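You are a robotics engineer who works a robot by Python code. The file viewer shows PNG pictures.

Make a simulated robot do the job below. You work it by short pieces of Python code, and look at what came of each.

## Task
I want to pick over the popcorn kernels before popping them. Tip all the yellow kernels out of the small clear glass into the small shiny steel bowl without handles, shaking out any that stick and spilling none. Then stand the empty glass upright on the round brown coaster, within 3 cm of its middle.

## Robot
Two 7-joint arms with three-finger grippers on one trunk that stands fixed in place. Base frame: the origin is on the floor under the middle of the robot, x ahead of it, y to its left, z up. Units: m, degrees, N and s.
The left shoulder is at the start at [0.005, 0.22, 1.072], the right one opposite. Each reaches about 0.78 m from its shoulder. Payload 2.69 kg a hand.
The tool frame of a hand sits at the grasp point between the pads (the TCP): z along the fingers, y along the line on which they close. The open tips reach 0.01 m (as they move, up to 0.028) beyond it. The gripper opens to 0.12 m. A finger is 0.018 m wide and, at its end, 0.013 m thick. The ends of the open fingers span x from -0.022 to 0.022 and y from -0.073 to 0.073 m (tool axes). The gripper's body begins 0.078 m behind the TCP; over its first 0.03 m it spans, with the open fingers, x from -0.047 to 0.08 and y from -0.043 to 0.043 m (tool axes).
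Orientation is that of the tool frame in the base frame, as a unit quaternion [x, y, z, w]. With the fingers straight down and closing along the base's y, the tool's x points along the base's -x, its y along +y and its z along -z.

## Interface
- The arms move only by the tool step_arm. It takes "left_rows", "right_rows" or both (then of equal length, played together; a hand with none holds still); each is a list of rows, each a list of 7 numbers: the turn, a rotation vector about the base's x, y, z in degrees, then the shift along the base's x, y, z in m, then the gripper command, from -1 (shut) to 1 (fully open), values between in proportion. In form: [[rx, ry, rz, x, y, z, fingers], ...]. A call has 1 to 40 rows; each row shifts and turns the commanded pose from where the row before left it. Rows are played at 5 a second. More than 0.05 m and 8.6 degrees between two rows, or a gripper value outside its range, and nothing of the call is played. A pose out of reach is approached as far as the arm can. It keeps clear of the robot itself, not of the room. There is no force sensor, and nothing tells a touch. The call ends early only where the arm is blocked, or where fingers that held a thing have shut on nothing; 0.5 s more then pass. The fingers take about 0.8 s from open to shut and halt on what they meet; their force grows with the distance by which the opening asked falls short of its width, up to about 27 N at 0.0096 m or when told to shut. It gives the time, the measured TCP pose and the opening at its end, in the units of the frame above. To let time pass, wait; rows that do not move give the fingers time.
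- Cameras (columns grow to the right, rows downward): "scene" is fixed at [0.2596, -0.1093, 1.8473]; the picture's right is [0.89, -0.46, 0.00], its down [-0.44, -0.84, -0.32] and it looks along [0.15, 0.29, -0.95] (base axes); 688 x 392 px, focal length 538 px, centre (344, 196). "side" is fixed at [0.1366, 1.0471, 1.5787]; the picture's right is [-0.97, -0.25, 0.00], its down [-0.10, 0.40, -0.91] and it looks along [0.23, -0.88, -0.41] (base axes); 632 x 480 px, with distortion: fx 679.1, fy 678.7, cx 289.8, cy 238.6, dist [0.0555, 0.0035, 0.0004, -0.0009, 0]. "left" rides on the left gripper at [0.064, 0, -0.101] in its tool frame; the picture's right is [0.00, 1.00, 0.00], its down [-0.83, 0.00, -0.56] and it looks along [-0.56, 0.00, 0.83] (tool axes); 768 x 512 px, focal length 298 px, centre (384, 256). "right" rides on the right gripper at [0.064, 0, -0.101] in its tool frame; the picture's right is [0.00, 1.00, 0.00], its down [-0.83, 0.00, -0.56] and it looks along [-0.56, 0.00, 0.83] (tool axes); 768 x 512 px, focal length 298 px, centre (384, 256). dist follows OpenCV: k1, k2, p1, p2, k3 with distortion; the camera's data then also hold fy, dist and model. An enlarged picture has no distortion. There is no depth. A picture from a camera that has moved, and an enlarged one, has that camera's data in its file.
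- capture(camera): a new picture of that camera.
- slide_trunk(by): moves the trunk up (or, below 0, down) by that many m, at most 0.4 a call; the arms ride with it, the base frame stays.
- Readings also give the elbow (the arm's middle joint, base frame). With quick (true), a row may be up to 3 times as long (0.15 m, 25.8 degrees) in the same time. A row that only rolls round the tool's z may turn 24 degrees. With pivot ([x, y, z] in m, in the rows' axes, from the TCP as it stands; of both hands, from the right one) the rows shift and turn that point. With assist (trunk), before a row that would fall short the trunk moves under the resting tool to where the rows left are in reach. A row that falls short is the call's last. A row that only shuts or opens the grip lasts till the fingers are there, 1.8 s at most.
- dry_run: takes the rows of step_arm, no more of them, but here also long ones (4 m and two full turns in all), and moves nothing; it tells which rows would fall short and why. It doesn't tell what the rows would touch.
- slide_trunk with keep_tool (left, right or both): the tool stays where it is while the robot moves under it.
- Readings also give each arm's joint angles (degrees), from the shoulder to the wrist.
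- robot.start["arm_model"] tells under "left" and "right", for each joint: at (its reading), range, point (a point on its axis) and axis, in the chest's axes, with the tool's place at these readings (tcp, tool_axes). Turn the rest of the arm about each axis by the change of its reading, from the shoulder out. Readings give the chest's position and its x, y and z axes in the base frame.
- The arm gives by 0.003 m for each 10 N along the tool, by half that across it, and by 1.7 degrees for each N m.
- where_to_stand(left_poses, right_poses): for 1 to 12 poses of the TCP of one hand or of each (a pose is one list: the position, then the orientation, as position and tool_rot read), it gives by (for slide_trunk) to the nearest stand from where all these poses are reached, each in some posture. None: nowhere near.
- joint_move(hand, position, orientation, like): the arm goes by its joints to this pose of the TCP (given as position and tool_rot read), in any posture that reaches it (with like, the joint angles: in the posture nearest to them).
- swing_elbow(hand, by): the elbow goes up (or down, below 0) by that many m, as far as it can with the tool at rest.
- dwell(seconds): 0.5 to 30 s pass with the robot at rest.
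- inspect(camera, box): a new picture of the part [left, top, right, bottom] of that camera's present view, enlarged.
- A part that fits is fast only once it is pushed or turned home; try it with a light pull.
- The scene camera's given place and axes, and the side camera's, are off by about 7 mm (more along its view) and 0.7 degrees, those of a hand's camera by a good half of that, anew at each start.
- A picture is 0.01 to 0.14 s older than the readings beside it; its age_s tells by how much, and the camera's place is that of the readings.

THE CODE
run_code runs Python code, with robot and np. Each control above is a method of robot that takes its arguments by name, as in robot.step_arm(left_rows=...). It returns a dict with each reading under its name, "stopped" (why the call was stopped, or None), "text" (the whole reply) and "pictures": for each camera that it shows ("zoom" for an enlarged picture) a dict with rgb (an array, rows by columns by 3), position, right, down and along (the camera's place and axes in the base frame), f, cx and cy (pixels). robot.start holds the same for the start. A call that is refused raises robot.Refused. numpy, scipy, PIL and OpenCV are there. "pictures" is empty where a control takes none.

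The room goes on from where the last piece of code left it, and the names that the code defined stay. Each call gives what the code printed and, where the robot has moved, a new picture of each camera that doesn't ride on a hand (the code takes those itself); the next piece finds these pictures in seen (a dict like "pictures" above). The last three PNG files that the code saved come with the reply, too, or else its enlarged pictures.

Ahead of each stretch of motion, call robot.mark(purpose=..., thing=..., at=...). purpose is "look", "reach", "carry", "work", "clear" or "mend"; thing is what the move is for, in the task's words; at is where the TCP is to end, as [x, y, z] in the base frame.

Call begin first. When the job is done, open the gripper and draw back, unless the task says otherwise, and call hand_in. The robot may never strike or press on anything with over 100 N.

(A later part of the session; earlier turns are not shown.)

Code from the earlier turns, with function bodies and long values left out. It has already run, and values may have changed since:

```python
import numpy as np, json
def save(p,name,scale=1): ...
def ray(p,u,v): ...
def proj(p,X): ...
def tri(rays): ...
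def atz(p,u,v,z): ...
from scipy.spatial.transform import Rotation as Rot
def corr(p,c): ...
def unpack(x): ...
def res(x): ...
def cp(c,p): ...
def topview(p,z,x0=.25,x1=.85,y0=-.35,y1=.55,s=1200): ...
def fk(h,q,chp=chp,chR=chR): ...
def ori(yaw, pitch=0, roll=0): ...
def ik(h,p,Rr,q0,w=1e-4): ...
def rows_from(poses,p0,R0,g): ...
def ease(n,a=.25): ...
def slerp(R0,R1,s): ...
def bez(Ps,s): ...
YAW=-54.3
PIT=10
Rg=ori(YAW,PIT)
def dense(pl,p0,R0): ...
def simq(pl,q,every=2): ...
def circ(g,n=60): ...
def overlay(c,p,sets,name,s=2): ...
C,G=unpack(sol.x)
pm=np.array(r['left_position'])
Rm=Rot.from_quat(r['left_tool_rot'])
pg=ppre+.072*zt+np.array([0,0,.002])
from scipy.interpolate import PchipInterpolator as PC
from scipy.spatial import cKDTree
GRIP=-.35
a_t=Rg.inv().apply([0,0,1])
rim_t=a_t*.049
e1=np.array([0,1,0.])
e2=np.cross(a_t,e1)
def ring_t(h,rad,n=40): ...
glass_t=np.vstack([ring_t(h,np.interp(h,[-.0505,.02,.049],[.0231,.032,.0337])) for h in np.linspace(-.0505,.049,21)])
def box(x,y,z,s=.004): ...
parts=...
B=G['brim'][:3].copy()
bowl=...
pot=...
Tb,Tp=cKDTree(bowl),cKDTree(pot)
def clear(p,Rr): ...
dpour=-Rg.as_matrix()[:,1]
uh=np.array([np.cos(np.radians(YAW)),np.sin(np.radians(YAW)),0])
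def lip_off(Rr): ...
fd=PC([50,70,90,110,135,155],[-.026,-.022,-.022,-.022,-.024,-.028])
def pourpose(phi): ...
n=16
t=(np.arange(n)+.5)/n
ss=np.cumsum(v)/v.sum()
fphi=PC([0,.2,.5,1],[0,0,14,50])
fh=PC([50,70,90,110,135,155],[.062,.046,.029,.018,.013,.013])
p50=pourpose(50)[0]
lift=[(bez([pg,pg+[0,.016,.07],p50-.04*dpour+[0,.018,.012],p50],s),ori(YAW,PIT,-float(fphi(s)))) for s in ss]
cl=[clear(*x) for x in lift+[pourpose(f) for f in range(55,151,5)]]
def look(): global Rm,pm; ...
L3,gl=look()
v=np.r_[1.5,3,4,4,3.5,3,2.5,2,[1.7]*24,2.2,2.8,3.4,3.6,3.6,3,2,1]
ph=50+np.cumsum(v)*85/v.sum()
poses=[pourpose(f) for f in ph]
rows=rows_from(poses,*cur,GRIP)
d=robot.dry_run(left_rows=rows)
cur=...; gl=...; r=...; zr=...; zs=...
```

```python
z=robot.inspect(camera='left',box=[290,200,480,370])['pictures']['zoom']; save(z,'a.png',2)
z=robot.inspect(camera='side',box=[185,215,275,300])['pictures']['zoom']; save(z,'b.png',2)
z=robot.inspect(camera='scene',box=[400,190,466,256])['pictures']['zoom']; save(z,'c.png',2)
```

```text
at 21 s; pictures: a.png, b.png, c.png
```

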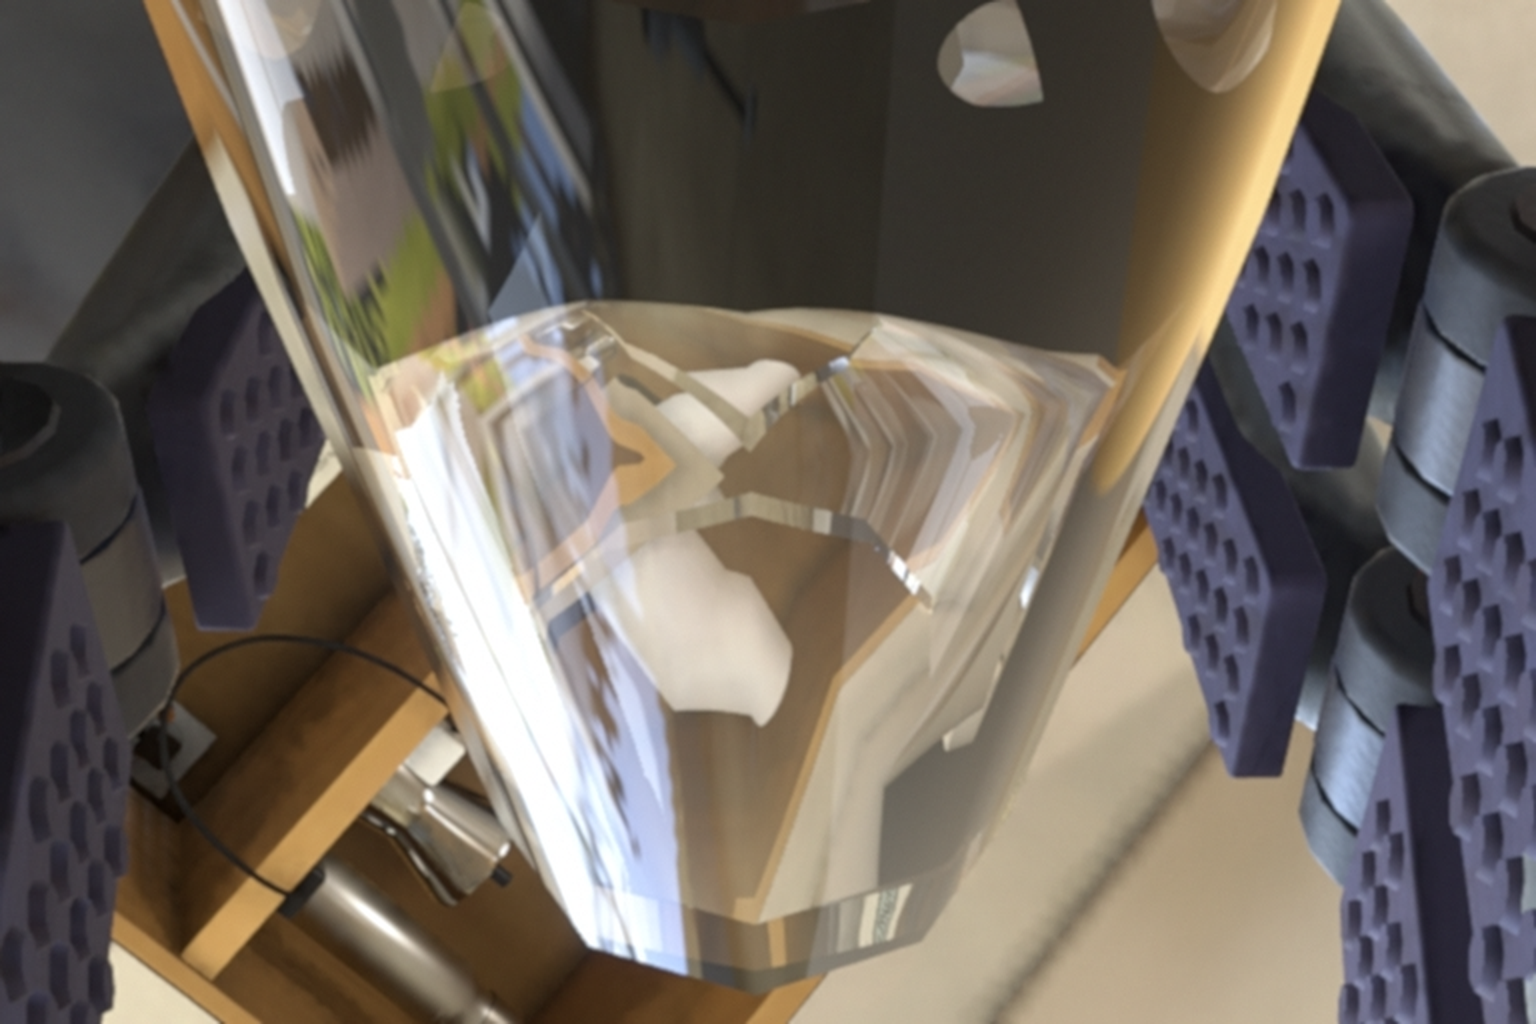

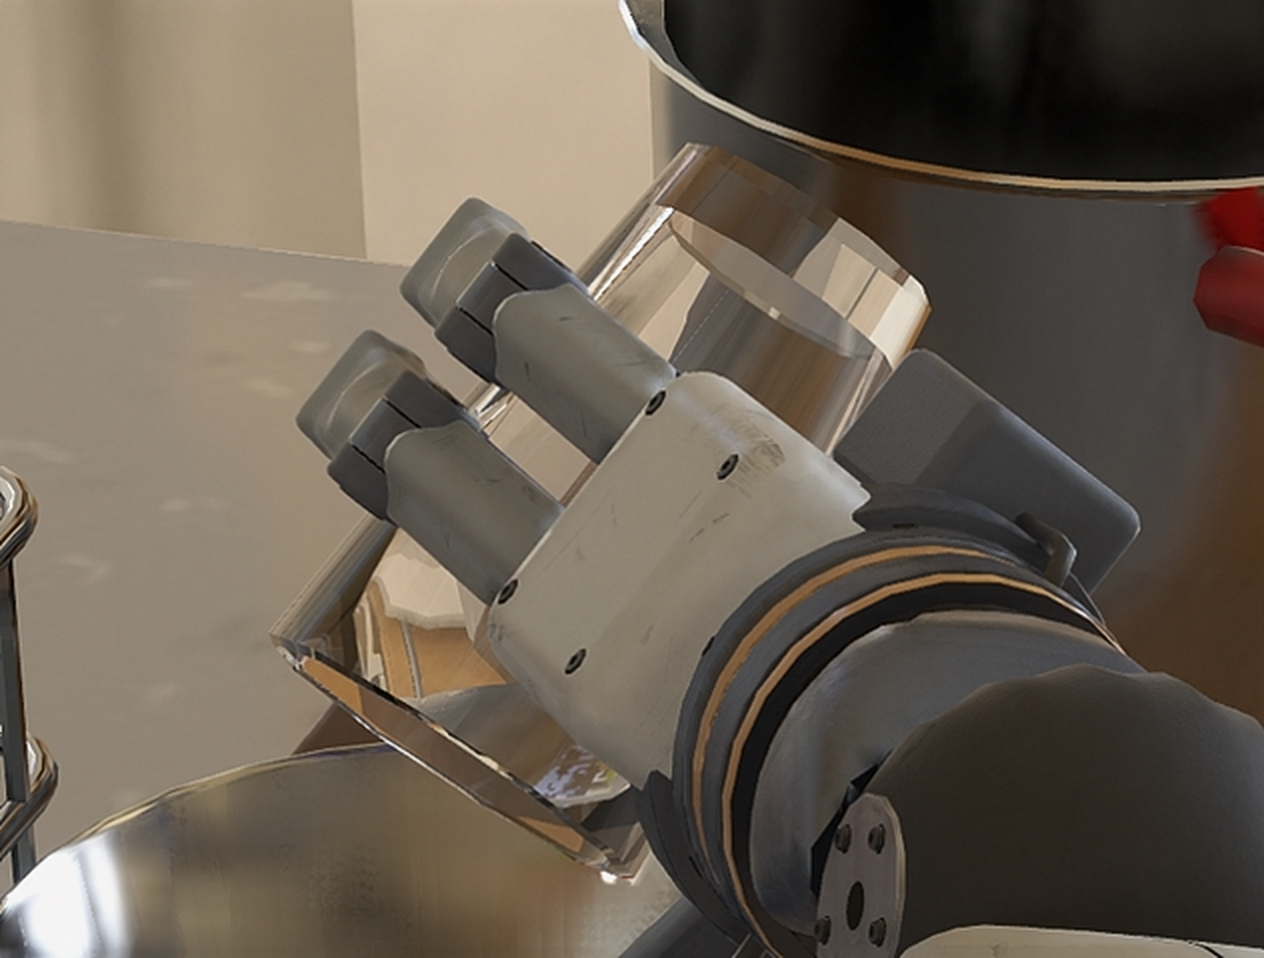

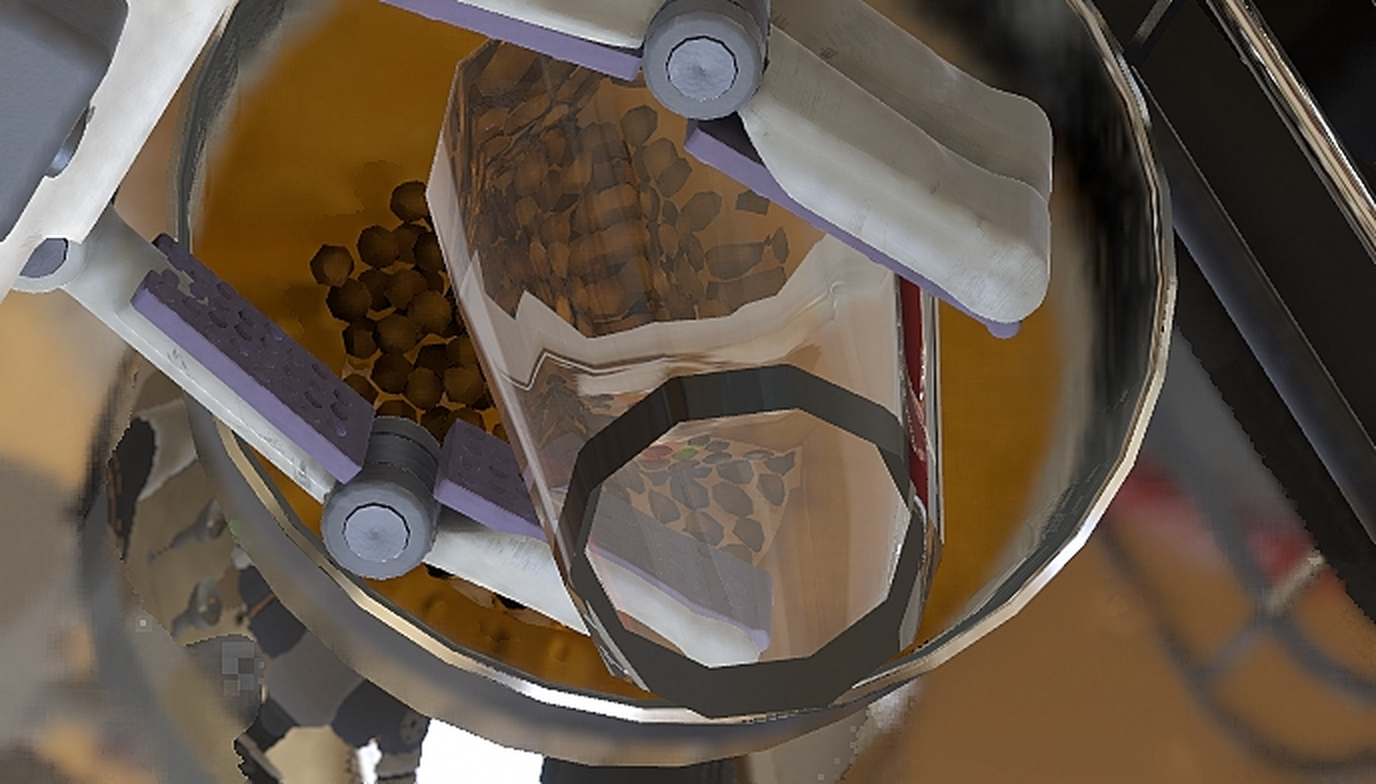

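```python
YC=-72
pc=np.array([.4225,.1915,.9562]); Rc=ori(YC,PIT)
ps=cur[0]; n=26
ss=ease(n,.25)
fr=PC([0,.3,.6,.8,1],[135,72,18,0,0]); fy=PC([0,.2,.8,1],[YAW,YAW-1,YC,YC])
ss=np.r_[ss[:-5], ss[-6]+(1-ss[-6])*np.cumsum([8,6,4.5,3.3,2.3,1.5,.9,.5])/27]
carry=[(bez([ps,ps+[-.045,0,.03],pc+[0,-.02,.14],pc+[0,0,.075],pc],s),ori(float(fy(s)),PIT,-float(fr(s)))) for s in ss]
for (p,Rr),s in zip(carry,ss): print(p,round(float(fr(s))),clear(p,Rr))
rows=rows_from(carry,*cur,GRIP)
print(np.linalg.norm(np.array(rows)[:,:3],axis=1).max(),np.linalg.norm(np.array(rows)[:,3:6],axis=1).max())
simq(carry,r['left_joint angles'],3)
zc=Rc.as_matrix()[:,2]
print(robot.dry_run(left_rows=rows_from(carry+[(pc-.07*zc,Rc),(pc-.13*zc+[-.01,0,.05],Rc)],*cur,GRIP))['text'])
```

```text
[0.5016 0.0408 1.0541] 134 {'glass': 0.042, 'thumb': 0.028, 'fing': 0.078, 'body': 0.032, 'cam': 0.021, 'pot': 0.077}
[0.4995 0.0409 1.0555] 131 {'glass': 0.043, 'thumb': 0.028, 'fing': 0.081, 'body': 0.033, 'cam': 0.024, 'pot': 0.076}
[0.496  0.0417 1.0578] 127 {'glass': 0.045, 'thumb': 0.029, 'fing': 0.087, 'body': 0.036, 'cam': 0.03, 'pot': 0.075}
[0.4912 0.0436 1.0608] 121 {'glass': 0.048, 'thumb': 0.031, 'fing': 0.094, 'body': 0.04, 'cam': 0.04, 'pot': 0.074}
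[0.4853 0.0475 1.0642] 113 {'glass': 0.052, 'thumb': 0.035, 'fing': 0.102, 'body': 0.046, 'cam': 0.053, 'pot': 0.076}
[0.4783 0.0539 1.0679] 104 {'glass': 0.055, 'thumb': 0.039, 'fing': 0.111, 'body': 0.055, 'cam': 0.07, 'pot': 0.081}
[0.4705 0.0635 1.0714] 93 {'glass': 0.059, 'thumb': 0.041, 'fing': 0.113, 'body': 0.067, 'cam': 0.09, 'pot': 0.089}
[0.4632 0.0746 1.0737] 83 {'glass': 0.06, 'thumb': 0.043, 'fing': 0.112, 'body': 0.08, 'cam': 0.105, 'pot': 0.101}
[0.4566 0.0868 1.0747] 73 {'glass': 0.058, 'thumb': 0.044, 'fing': 0.108, 'body': 0.091, 'cam': 0.117, 'pot': 0.114}
[0.4505 0.0995 1.0745] 63 {'glass': 0.054, 'thumb': 0.045, 'fing': 0.104, 'body': 0.1, 'cam': 0.129, 'pot': 0.128}
[0.4451 0.1124 1.0729] 52 {'glass': 0.049, 'thumb': 0.045, 'fing': 0.098, 'body': 0.108, 'cam': 0.139, 'pot': 0.144}
[0.4403 0.1249 1.0699] 42 {'glass': 0.046, 'thumb': 0.045, 'fing': 0.091, 'body': 0.115, 'cam': 0.149, 'pot': 0.154}
[0.4362 0.1369 1.0654] 33 {'glass': 0.043, 'thumb': 0.045, 'fing': 0.086, 'body': 0.122, 'cam': 0.156, 'pot': 0.165}
[0.4327 0.148  1.0595] 25 {'glass': 0.043, 'thumb': 0.046, 'fing': 0.081, 'body': 0.128, 'cam': 0.162, 'pot': 0.178}
[0.4298 0.158  1.0522] 18 {'glass': 0.044, 'thumb': 0.047, 'fing': 0.077, 'body': 0.134, 'cam': 0.166, 'pot': 0.189}
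[0.4274 0.1668 1.0435] 11 {'glass': 0.047, 'thumb': 0.047, 'fing': 0.075, 'body': 0.139, 'cam': 0.168, 'pot': 0.198}
[0.4256 0.1742 1.0336] 6 {'glass': 0.049, 'thumb': 0.046, 'fing': 0.074, 'body': 0.143, 'cam': 0.169, 'pot': 0.205}
[0.4243 0.1803 1.0224] 1 {'glass': 0.051, 'thumb': 0.045, 'fing': 0.075, 'body': 0.146, 'cam': 0.169, 'pot': 0.211}
[0.4234 0.1849 1.0101] 0 {'glass': 0.054, 'thumb': 0.045, 'fing': 0.076, 'body': 0.149, 'cam': 0.168, 'pot': 0.216}
[0.4229 0.1882 0.9968] 0 {'glass': 0.055, 'thumb': 0.045, 'fing': 0.076, 'body': 0.149, 'cam': 0.165, 'pot': 0.219}
[0.4226 0.19   0.9849] 0 {'glass': 0.055, 'thumb': 0.045, 'fing': 0.076, 'body': 0.149, 'cam': 0.163, 'pot': 0.222}
[0.4225 0.1908 0.9766] 0 {'glass': 0.054, 'thumb': 0.045, 'fing': 0.075, 'body': 0.149, 'cam': 0.162, 'pot': 0.223}
[0.4225 0.1912 0.9703] 0 {'glass': 0.054, 'thumb': 0.046, 'fing': 0.075, 'body': 0.148, 'cam': 0.161, 'pot': 0.225}
[0.4225 0.1914 0.9654] 0 {'glass': 0.054, 'thumb': 0.047, 'fing': 0.075, 'body': 0.147, 'cam': 0.16, 'pot': 0.225}
[0.4225 0.1915 0.9619] 0 {'glass': 0.054, 'thumb': 0.047, 'fing': 0.075, 'body': 0.147, 'cam': 0.16, 'pot': 0.226}
[0.4225 0.1915 0.9594] 0 {'glass': 0.053, 'thumb': 0.047, 'fing': 0.075, 'body': 0.146, 'cam': 0.159, 'pot': 0.227}
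[0.4225 0.1915 0.9577] 0 {'glass': 0.053, 'thumb': 0.048, 'fing': 0.075, 'body': 0.146, 'cam': 0.159, 'pot': 0.227}
[0.4225 0.1915 0.9567] 0 {'glass': 0.053, 'thumb': 0.048, 'fing': 0.075, 'body': 0.146, 'cam': 0.159, 'pot': 0.227}
[0.4225 0.1915 0.9562] 0 {'glass': 0.053, 'thumb': 0.048, 'fing': 0.075, 'body': 0.146, 'cam': 0.159, 'pot': 0.227}
10.78257412859127 0.014090911105322434
0 [0.502 0.041 1.054] [101.  52.  91. 110.  74.  13. 153.] [0.21 0.43 1.08] 0.0
3 [0.491 0.044 1.061] [104.  53.  88. 112.  72.  12. 144.] [0.2  0.44 1.09] 0.0
6 [0.47  0.063 1.071] [122.  57.  69. 117.  77.   4. 118.] [0.18 0.45 1.13] 0.002
9 [0.451 0.1   1.075] [147.  56.  38. 118.  52. -14. 116.] [0.14 0.45 1.19] 0.0
12 [0.436 0.137 1.065] [151.  60.  30. 113.  32. -27. 102.] [0.12 0.47 1.18] 0.0
15 [0.427 0.167 1.044] [147.  65.  31. 108.  21. -39.  85.] [0.12 0.48 1.16] 0.0
18 [0.423 0.185 1.01 ] [139.  67.  33. 104.  18. -44.  71.] [0.12 0.48 1.14] 0.0
21 [0.423 0.191 0.977] [133.  67.  34. 102.  19. -45.  65.] [0.12 0.48 1.12] 0.0
24 [0.423 0.191 0.962] [130.  67.  35. 102.  20. -46.  62.] [0.13 0.48 1.12] 0.0
27 [0.423 0.191 0.957] [129.  67.  35. 101.  21. -46.  61.] [0.13 0.48 1.12] 0.0
28 [0.422 0.192 0.956] [129.  67.  35. 101.  21. -46.  61.] [0.13 0.48 1.12] 0.0
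every row is in reach
at 21 s; pictures: scene, side
```

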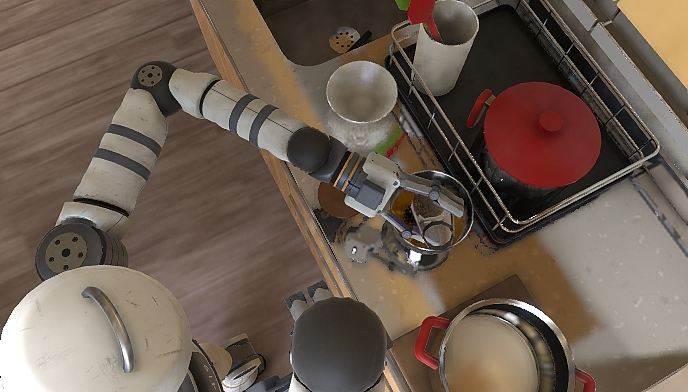

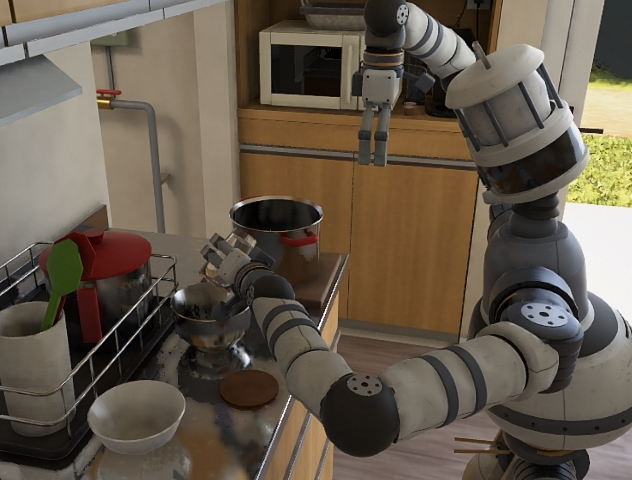

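```python
ss=ease(34,.25)
ss=np.r_[ss[:-6], ss[-7]+(1-ss[-7])*np.cumsum([7,5.8,4.7,3.6,2.6,1.7,1.1,.5])/27]
carry=[(bez([ps,ps+[-.045,0,.03],pc+[0,-.02,.14],pc+[0,0,.075],pc],s),ori(float(fy(s)),PIT,-float(fr(s)))) for s in ss]
rows=rows_from(carry,*cur,GRIP)
mx=np.linalg.norm(np.array(rows)[:,:3],axis=1).max(); print(len(rows),mx)
d=robot.dry_run(left_rows=rows); print(d['text'])
if 'every row' in d['text'] and mx<8.6:
    robot.mark(purpose='carry',thing='empty glass, onto the round brown coaster',at=[float(v) for v in pc])
    r=robot.step_arm(left_rows=rows); print(r['text']); cur=carry[-1]
    L5,gl=look(); save(L5,'a.png',2)
    zs=robot.inspect(camera='scene',box=[300,145,490,260])['pictures']['zoom']; save(zs,'b.png',2)
    zr=robot.inspect(camera='side',box=[190,310,310,425])['pictures']['zoom']; save(zr,'c.png',2)
```

```text
36 8.242728660355697
every row is in reach
clock: 28.7
left_position: [0.4211, 0.1922, 0.9575]
left_tool_rot: [0.619, -0.453, 0.518, 0.378]
left_grip_width: 0.0596
left_joint angles: [56.2, 71.8, 126.9, 101.3, 154.7, 47.1, -82.3]
left_elbow: [0.1029, 0.4901, 1.0089]
right_position: [0.2683, -0.0848, 1.2368]
right_tool_rot: [0.0, 1.0, 0.0, 0.001]
right_grip_width: 0.1202
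right_joint angles: [162.8, 17.6, 75.3, 72.9, -32.2, -113.6, 59.7]
right_elbow: [0.134, -0.2819, 1.3269]
left joints allow a turn about the tool's z of: [100.0, -260.0]
trunk travel left (down, up): [-0.434, 0.004]
chest position: [-0.0148, -0.001, 1.0742]
chest axes: [[0.9892, 0.0, -0.1465], [0.0, 1.0, 0.0001], [0.1465, -0.0001, 0.9892]]
err [-0.0014  0.0007  0.0013] [ 0.2224 -0.0094 -0.3307]
at 29 s; pictures: scene, side, a.png, b.png, c.png
```

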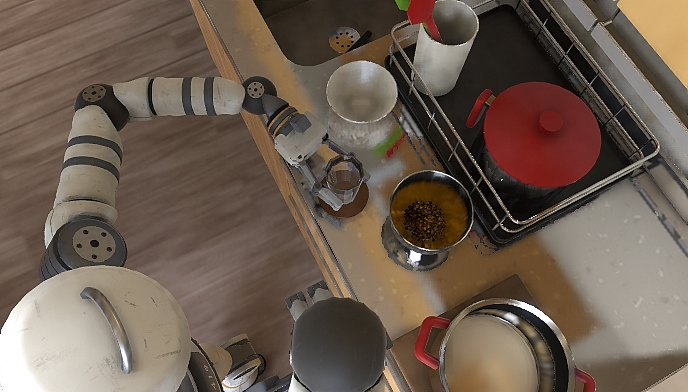

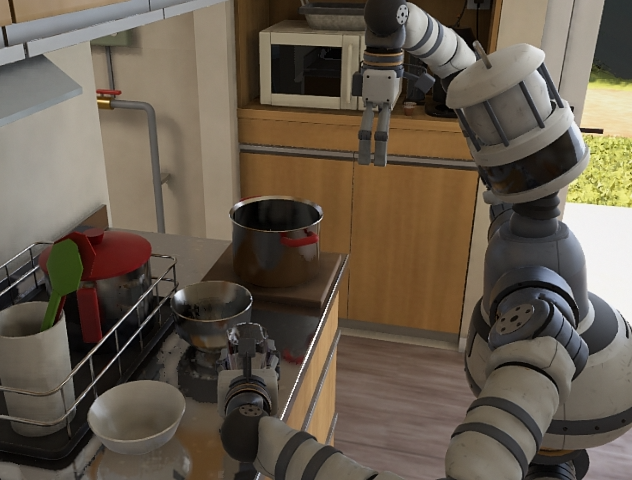

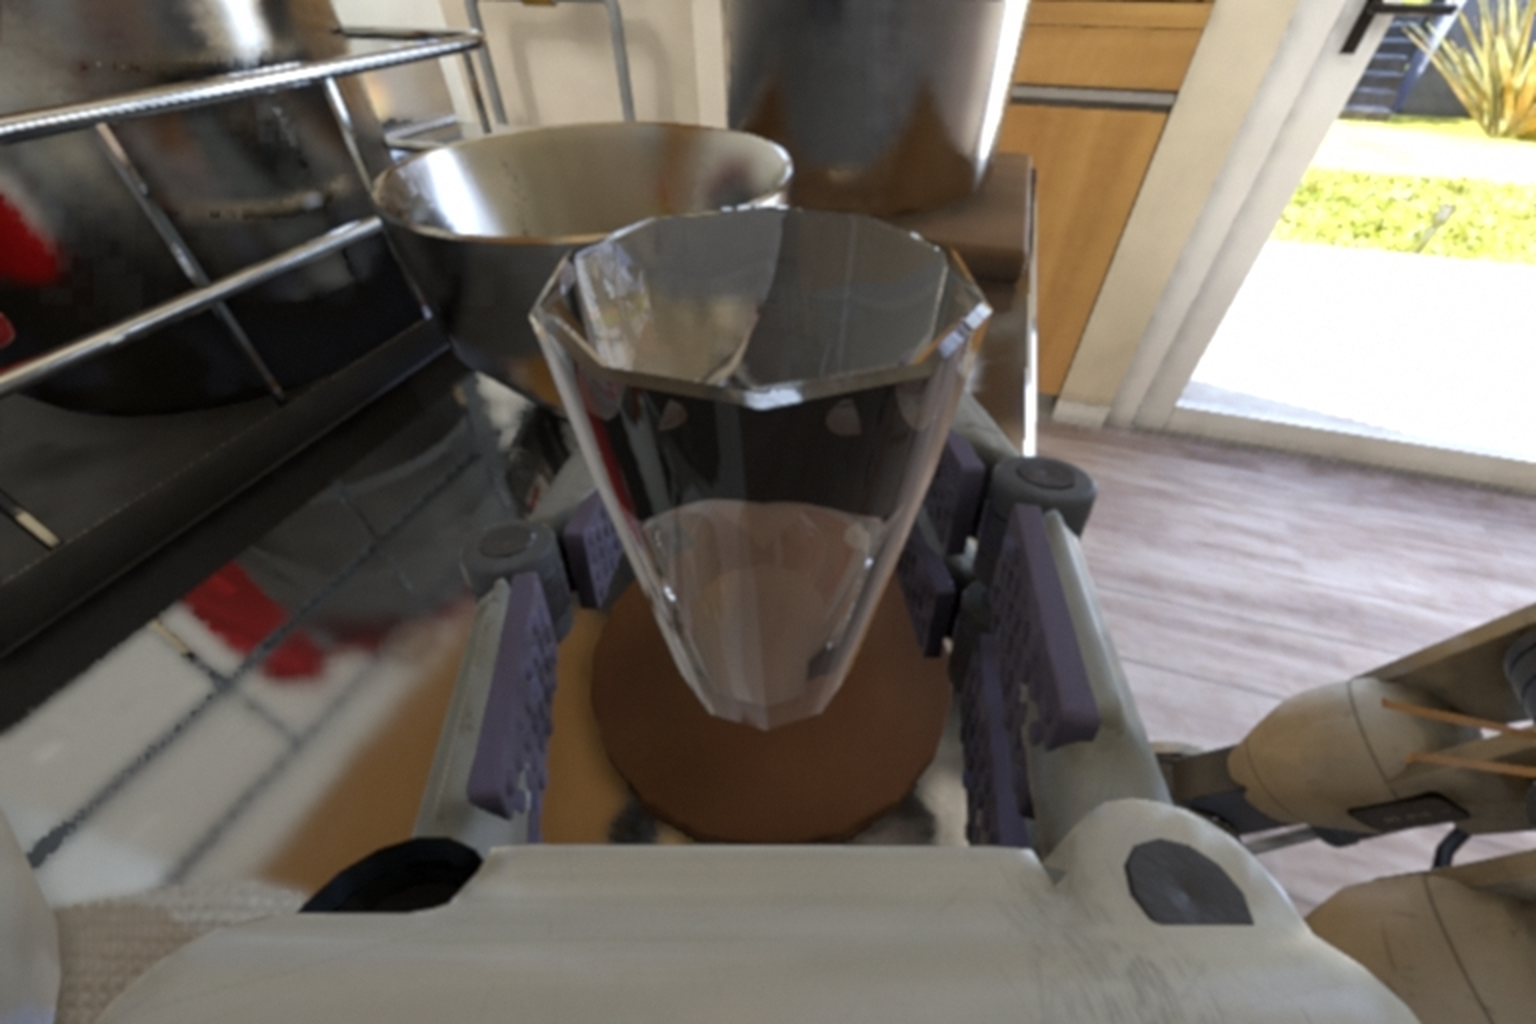

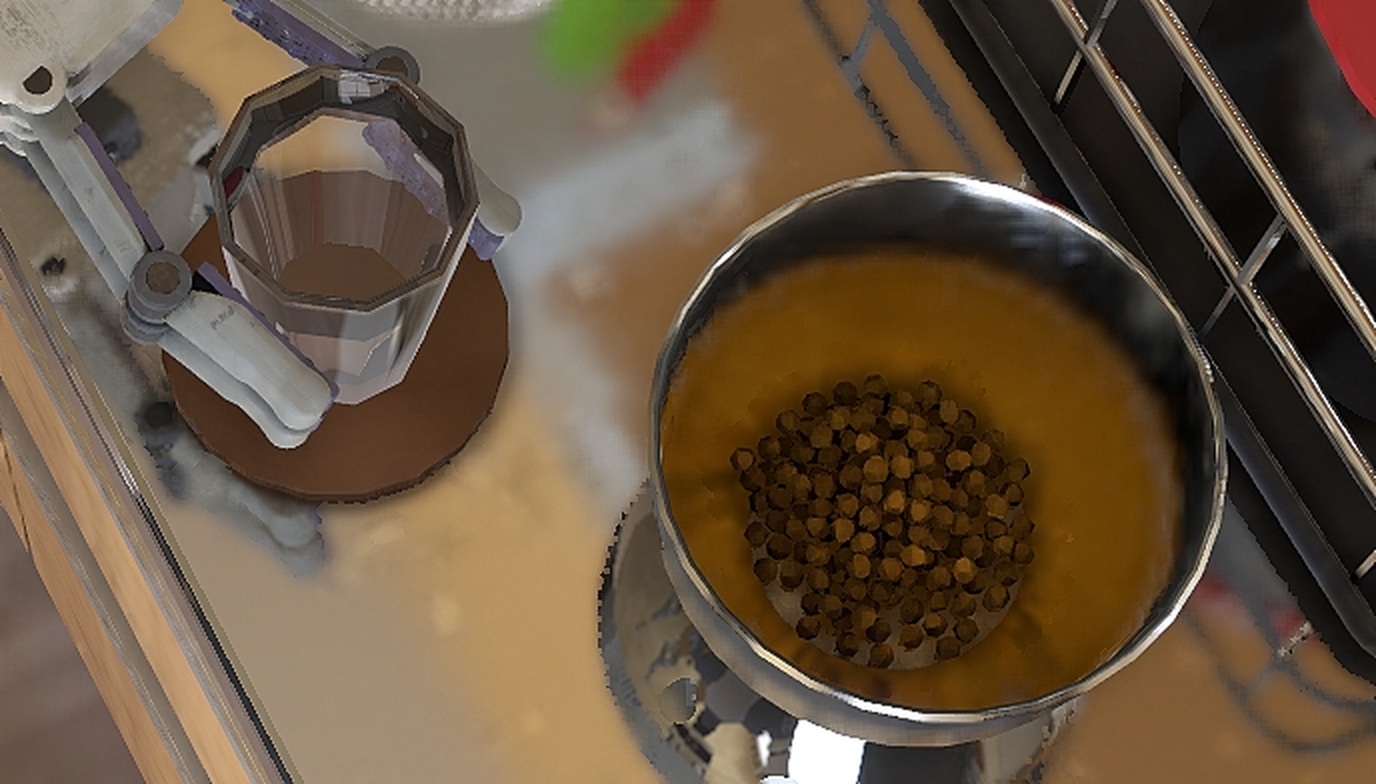

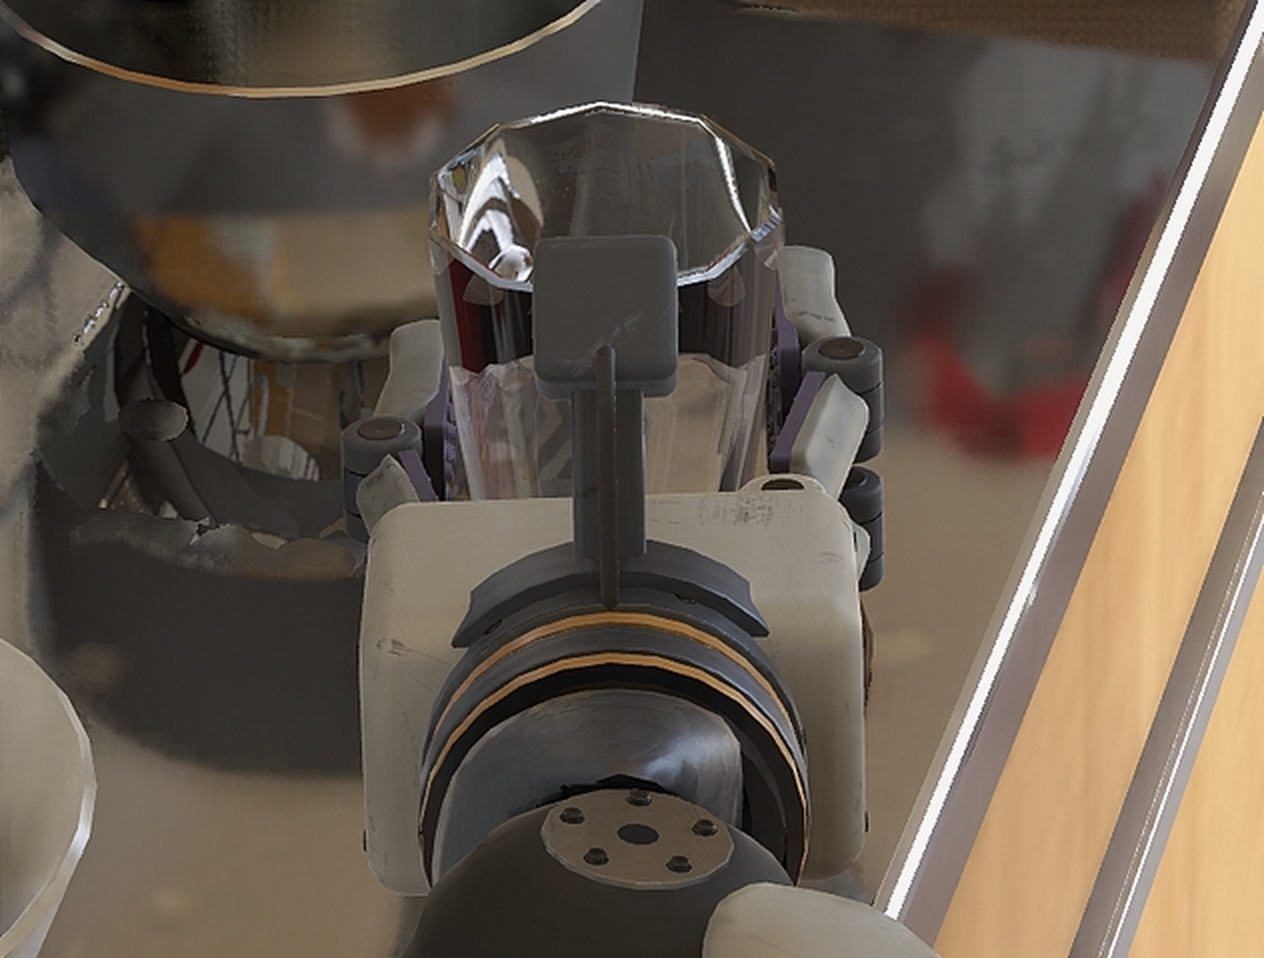

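```python
pe=pc-.12*zc+np.array([-.02,0,.06])
back=[(pc,Rc)]*4+[(bez([pc,pc-.07*zc,pc-.1*zc+[-.003,0,.01],pe],s),Rc) for s in ease(11,.35)]
g=[-.05,.1,.3,.55]+[.55]*7+[.7,.85,1,1]
rows=rows_from(back,*cur,g)
d=robot.dry_run(left_rows=rows); print(d['text'],pe)
if 'every row' in d['text']:
    robot.mark(purpose='clear',thing='empty glass on the coaster',at=[float(v) for v in pe])
    r=robot.step_arm(left_rows=rows); print(r['text']); cur=back[-1]
    L6,_=look(); save(L6,'a.png',2)
    zs=robot.inspect(camera='scene',box=[300,145,400,230])['pictures']['zoom']; save(zs,'b.png',2)
    zr=robot.inspect(camera='right',box=[330,150,640,420])['pictures']['zoom']; save(zr,'c.png',2)
```

```text
left hand would fall short: row 12, 14 (row 12: joint 3, 5 at its end (1 is at the shoulder); short by 0.019 m and 1.0 degrees; another posture of the arm reaches the last pose; with assist the robot looks for a place from which the rows are in reach) [0.366  0.3039 1.037 ]
at 29 s; pictures: scene, side
```

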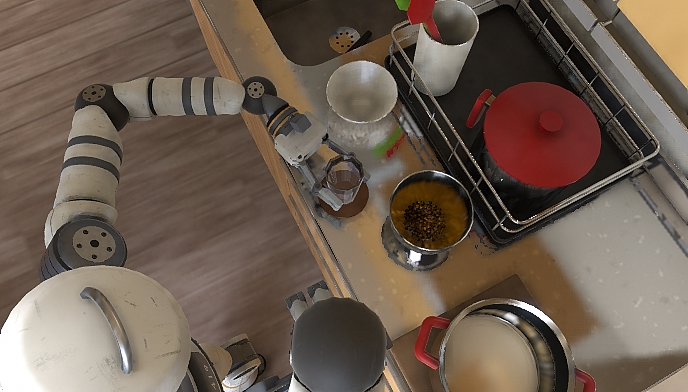

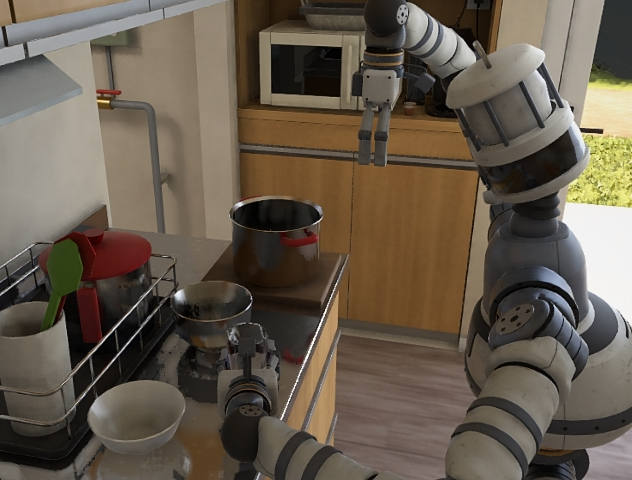

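```python
def mkback(pe,Re):
    return [(pc,Rc)]*4+[(bez([pc,pc-.05*zc,pc-.085*zc,pe],s),slerp(Rc,Re,s*s)) for s in ease(11,.35)]
opts=[(pc-.11*zc,Rc),(pc-.12*zc+[0,0,.02],ori(YC,0)),(pc-.12*zc+[0,0,.02],ori(YC,20)),(pc-.12*zc+[-.015,0,.02],ori(YC-6,3)),(pc-.115*zc+[-.015,0,.01],ori(YC,5))]
for pe,Re in opts:
    b=mkback(pe,Re); print(robot.dry_run(left_rows=rows_from(b,*cur,g))['text'][:120]); simq(b[4:],r['left_joint angles'],5)
```

```text
every row is in reach
0 [0.422 0.194 0.957] [ 56.  72. 127. 101. 155.  47. -83.] [0.1  0.49 1.01] 0.0
5 [0.401 0.259 0.969] [ 52.  81. 130.  97. 164.  57. -90.] [0.07 0.5  1.03] 0.0
10 [0.389 0.295 0.975] [ 37.  82. 147.  93. 164.  64. -90.] [0.05 0.51 1.04] 0.0
left hand would fall short: row 11, 12, 13, 14 (row 11: joint 3, 5 at its end (1 is at the shoulder); short by 0.009 m a
0 [0.422 0.194 0.957] [ 56.  72. 127. 101. 155.  47. -83.] [0.1  0.49 1.01] 0.0
5 [0.4   0.26  0.973] [ 40.  78. 143.  96. 164.  59. -90.] [0.07 0.5  1.02] 0.0
10 [0.386 0.304 0.997] [ 42.  77. 147.  85. 164.  75. -88.] [0.07 0.5  1.02] 0.128
every row is in reach
0 [0.422 0.194 0.957] [ 56.  72. 127. 101. 155.  47. -83.] [0.1  0.49 1.01] 0.0
5 [0.4   0.26  0.973] [ 55.  81. 129.  98. 160.  58. -85.] [0.07 0.5  1.04] 0.0
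10 [0.386 0.304 0.997] [ 60.  86. 132.  94. 154.  67. -78.] [0.05 0.51 1.06] 0.0
left hand would fall short: row 12, 13, 14 (row 12: joint 3, 5 at its end (1 is at the shoulder); short by 0.013 m and 1
0 [0.422 0.194 0.957] [ 56.  72. 127. 101. 155.  47. -83.] [0.1  0.49 1.01] 0.0
5 [0.397 0.26  0.973] [ 46.  79. 137.  95. 164.  61. -90.] [0.07 0.5  1.02] 0.0
10 [0.371 0.304 0.997] [ 42.  78. 147.  85. 164.  79. -88.] [0.07 0.5  1.02] 0.071
left hand would fall short: row 11, 12, 13, 14 (row 11: joint 3, 5 at its end (1 is at the shoulder); short by 0.005 m a
0 [0.422 0.194 0.957] [ 56.  72. 127. 101. 155.  47. -83.] [0.1  0.49 1.01] 0.0
5 [0.398 0.26  0.971] [ 44.  80. 139.  97. 164.  58. -90.] [0.06 0.5  1.03] 0.0
10 [0.373 0.299 0.986] [ 39.  82. 147.  91. 164.  71. -89.] [0.06 0.51 1.04] 0.113
at 29 s; pictures: scene, side
```

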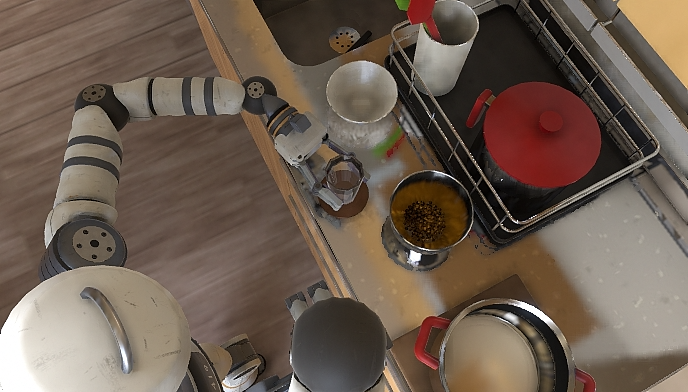

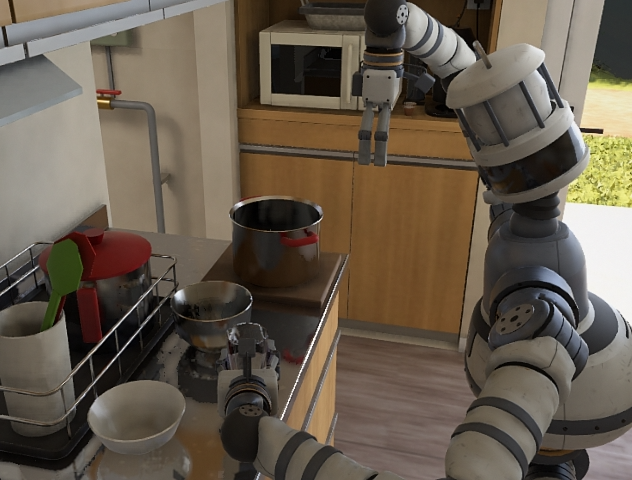

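```python
pe=pc-.125*zc+np.array([-.005,0,.045]); back=mkback(pe,ori(YC,27))
rows=rows_from(back,*cur,g)
d=robot.dry_run(left_rows=rows); print(d['text'],pe)
if 'every row' in d['text']:
    robot.mark(purpose='clear',thing='empty glass on the coaster',at=[float(v) for v in pe])
    r=robot.step_arm(left_rows=rows); print(r['text']); cur=back[-1]
    L6,_=look(); save(L6,'a.png',2)
    cc=G['coast']
    zs=robot.inspect(camera='scene',box=[300,145,400,230])['pictures']['zoom']
    overlay('scene',zs,[circ(cc),circ([cc[0],cc[1],cc[2],.0231]),circ([cc[0],cc[1],cc[2]+.0995,.0336])],'b.png')
    zr=robot.inspect(camera='right',box=[330,150,640,420])['pictures']['zoom']; save(zr,'c.png',2)
```

```text
every row is in reach [0.3795 0.3086 1.0229]
clock: 33.5
left_position: [0.3779, 0.3089, 1.022]
left_tool_rot: [0.691, -0.5, 0.423, 0.306]
left_grip_width: 0.1203
left_joint angles: [68.6, 85.8, 131.8, 95.8, 145.2, 72.2, -65.6]
left_elbow: [0.0512, 0.5099, 1.0658]
right_position: [0.2682, -0.0847, 1.2368]
right_tool_rot: [0.0, 1.0, 0.0, 0.0]
right_grip_width: 0.1202
right_joint angles: [162.8, 17.6, 75.3, 72.9, -32.2, -113.6, 59.7]
right_elbow: [0.134, -0.2819, 1.3269]
left joints allow a turn about the tool's z of: [100.0, -240.0]
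trunk travel left (down, up): [-0.434, 0.004]
chest position: [-0.0147, -0.0009, 1.0741]
chest axes: [[0.9891, 0.0, -0.147], [0.0, 1.0, 0.0], [0.147, 0.0, 0.9891]]
err [-0.0016  0.0003 -0.0009] [0.0572 0.0122 0.2256]
at 34 s; pictures: scene, side, a.png, b.png, c.png
```

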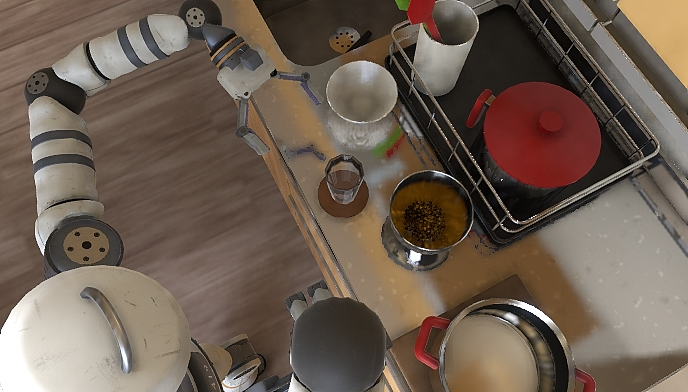

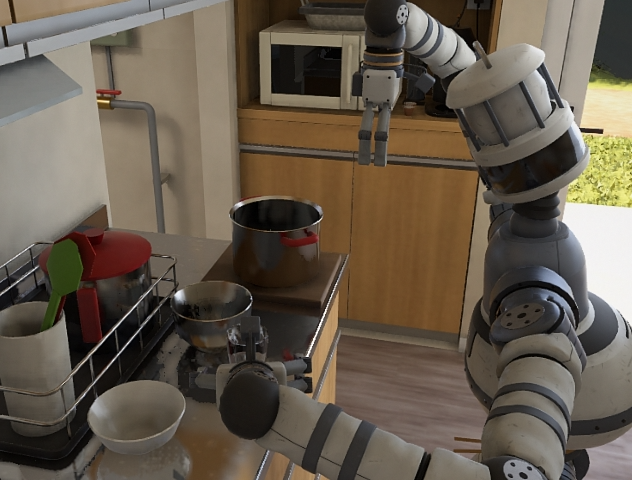

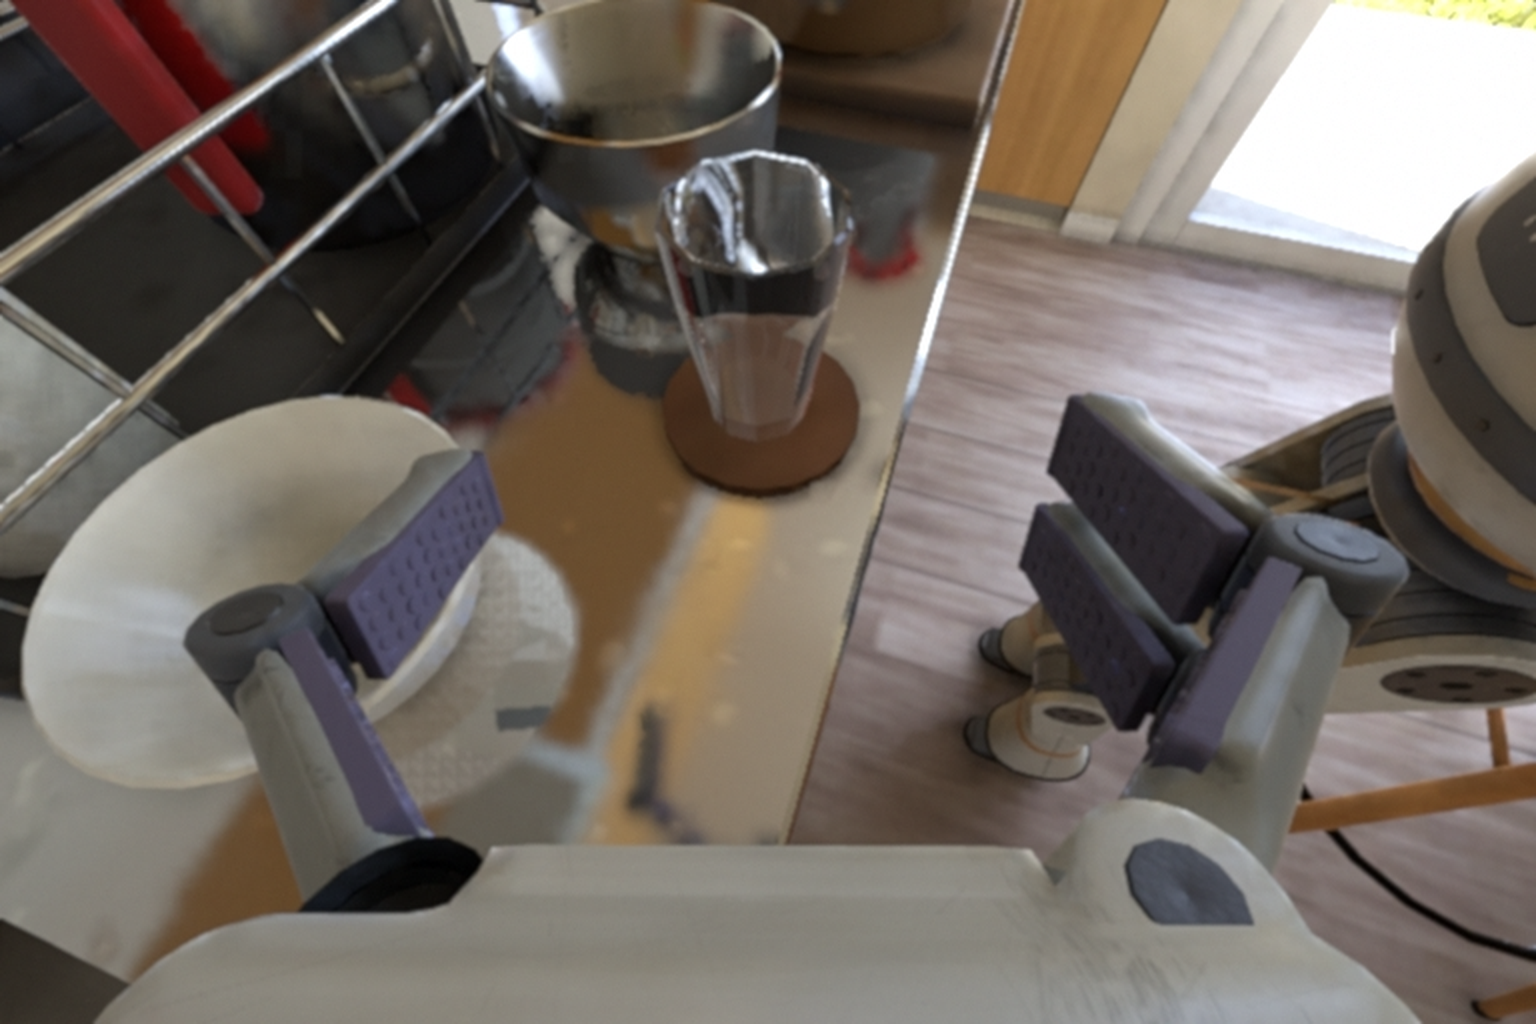

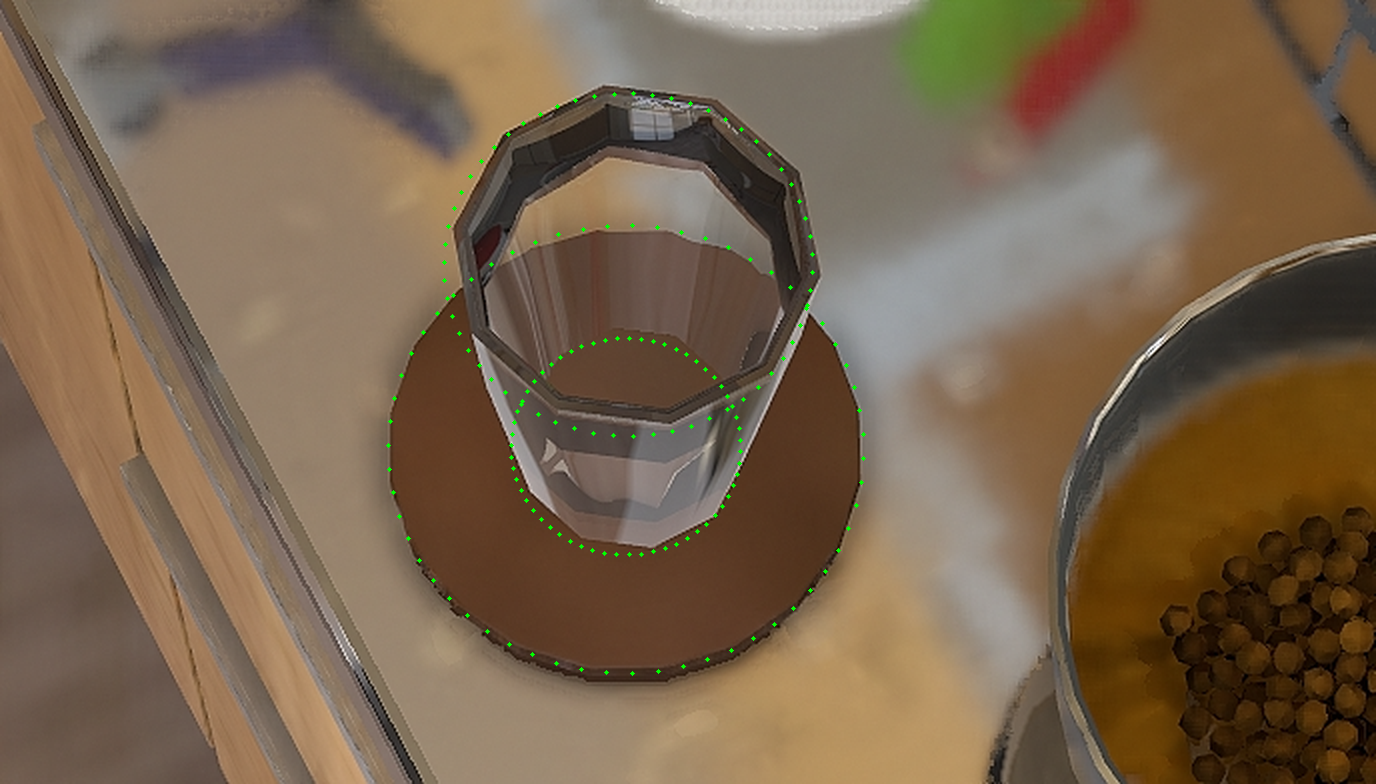

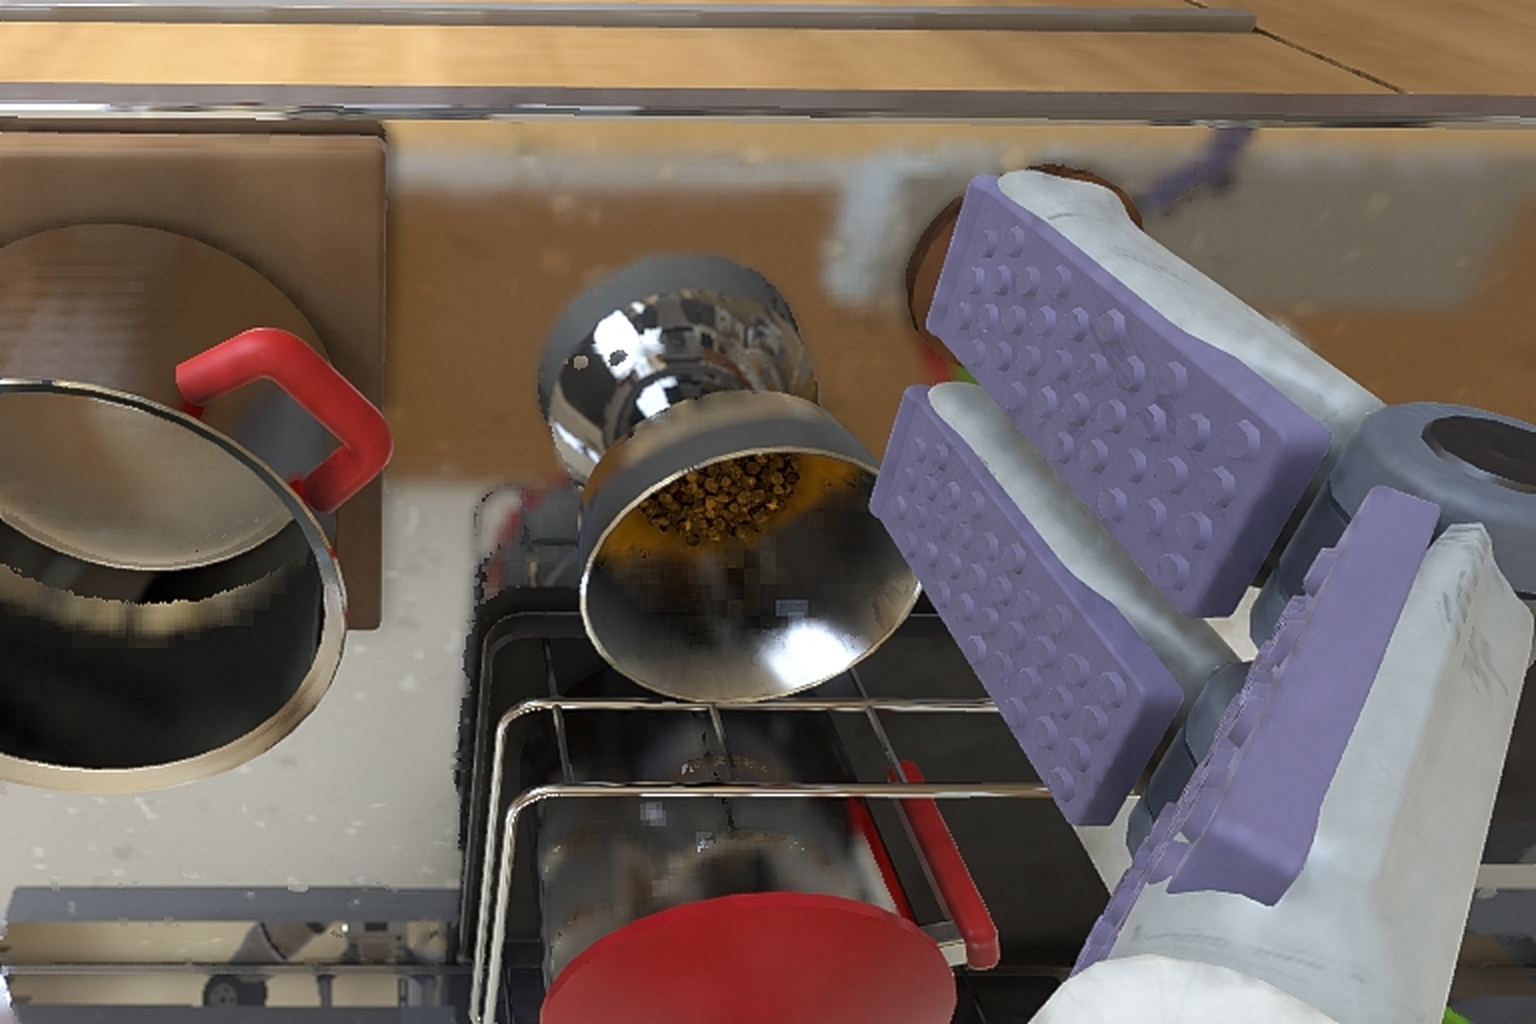

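Request:
hand_in()

```text
Handed in.
```

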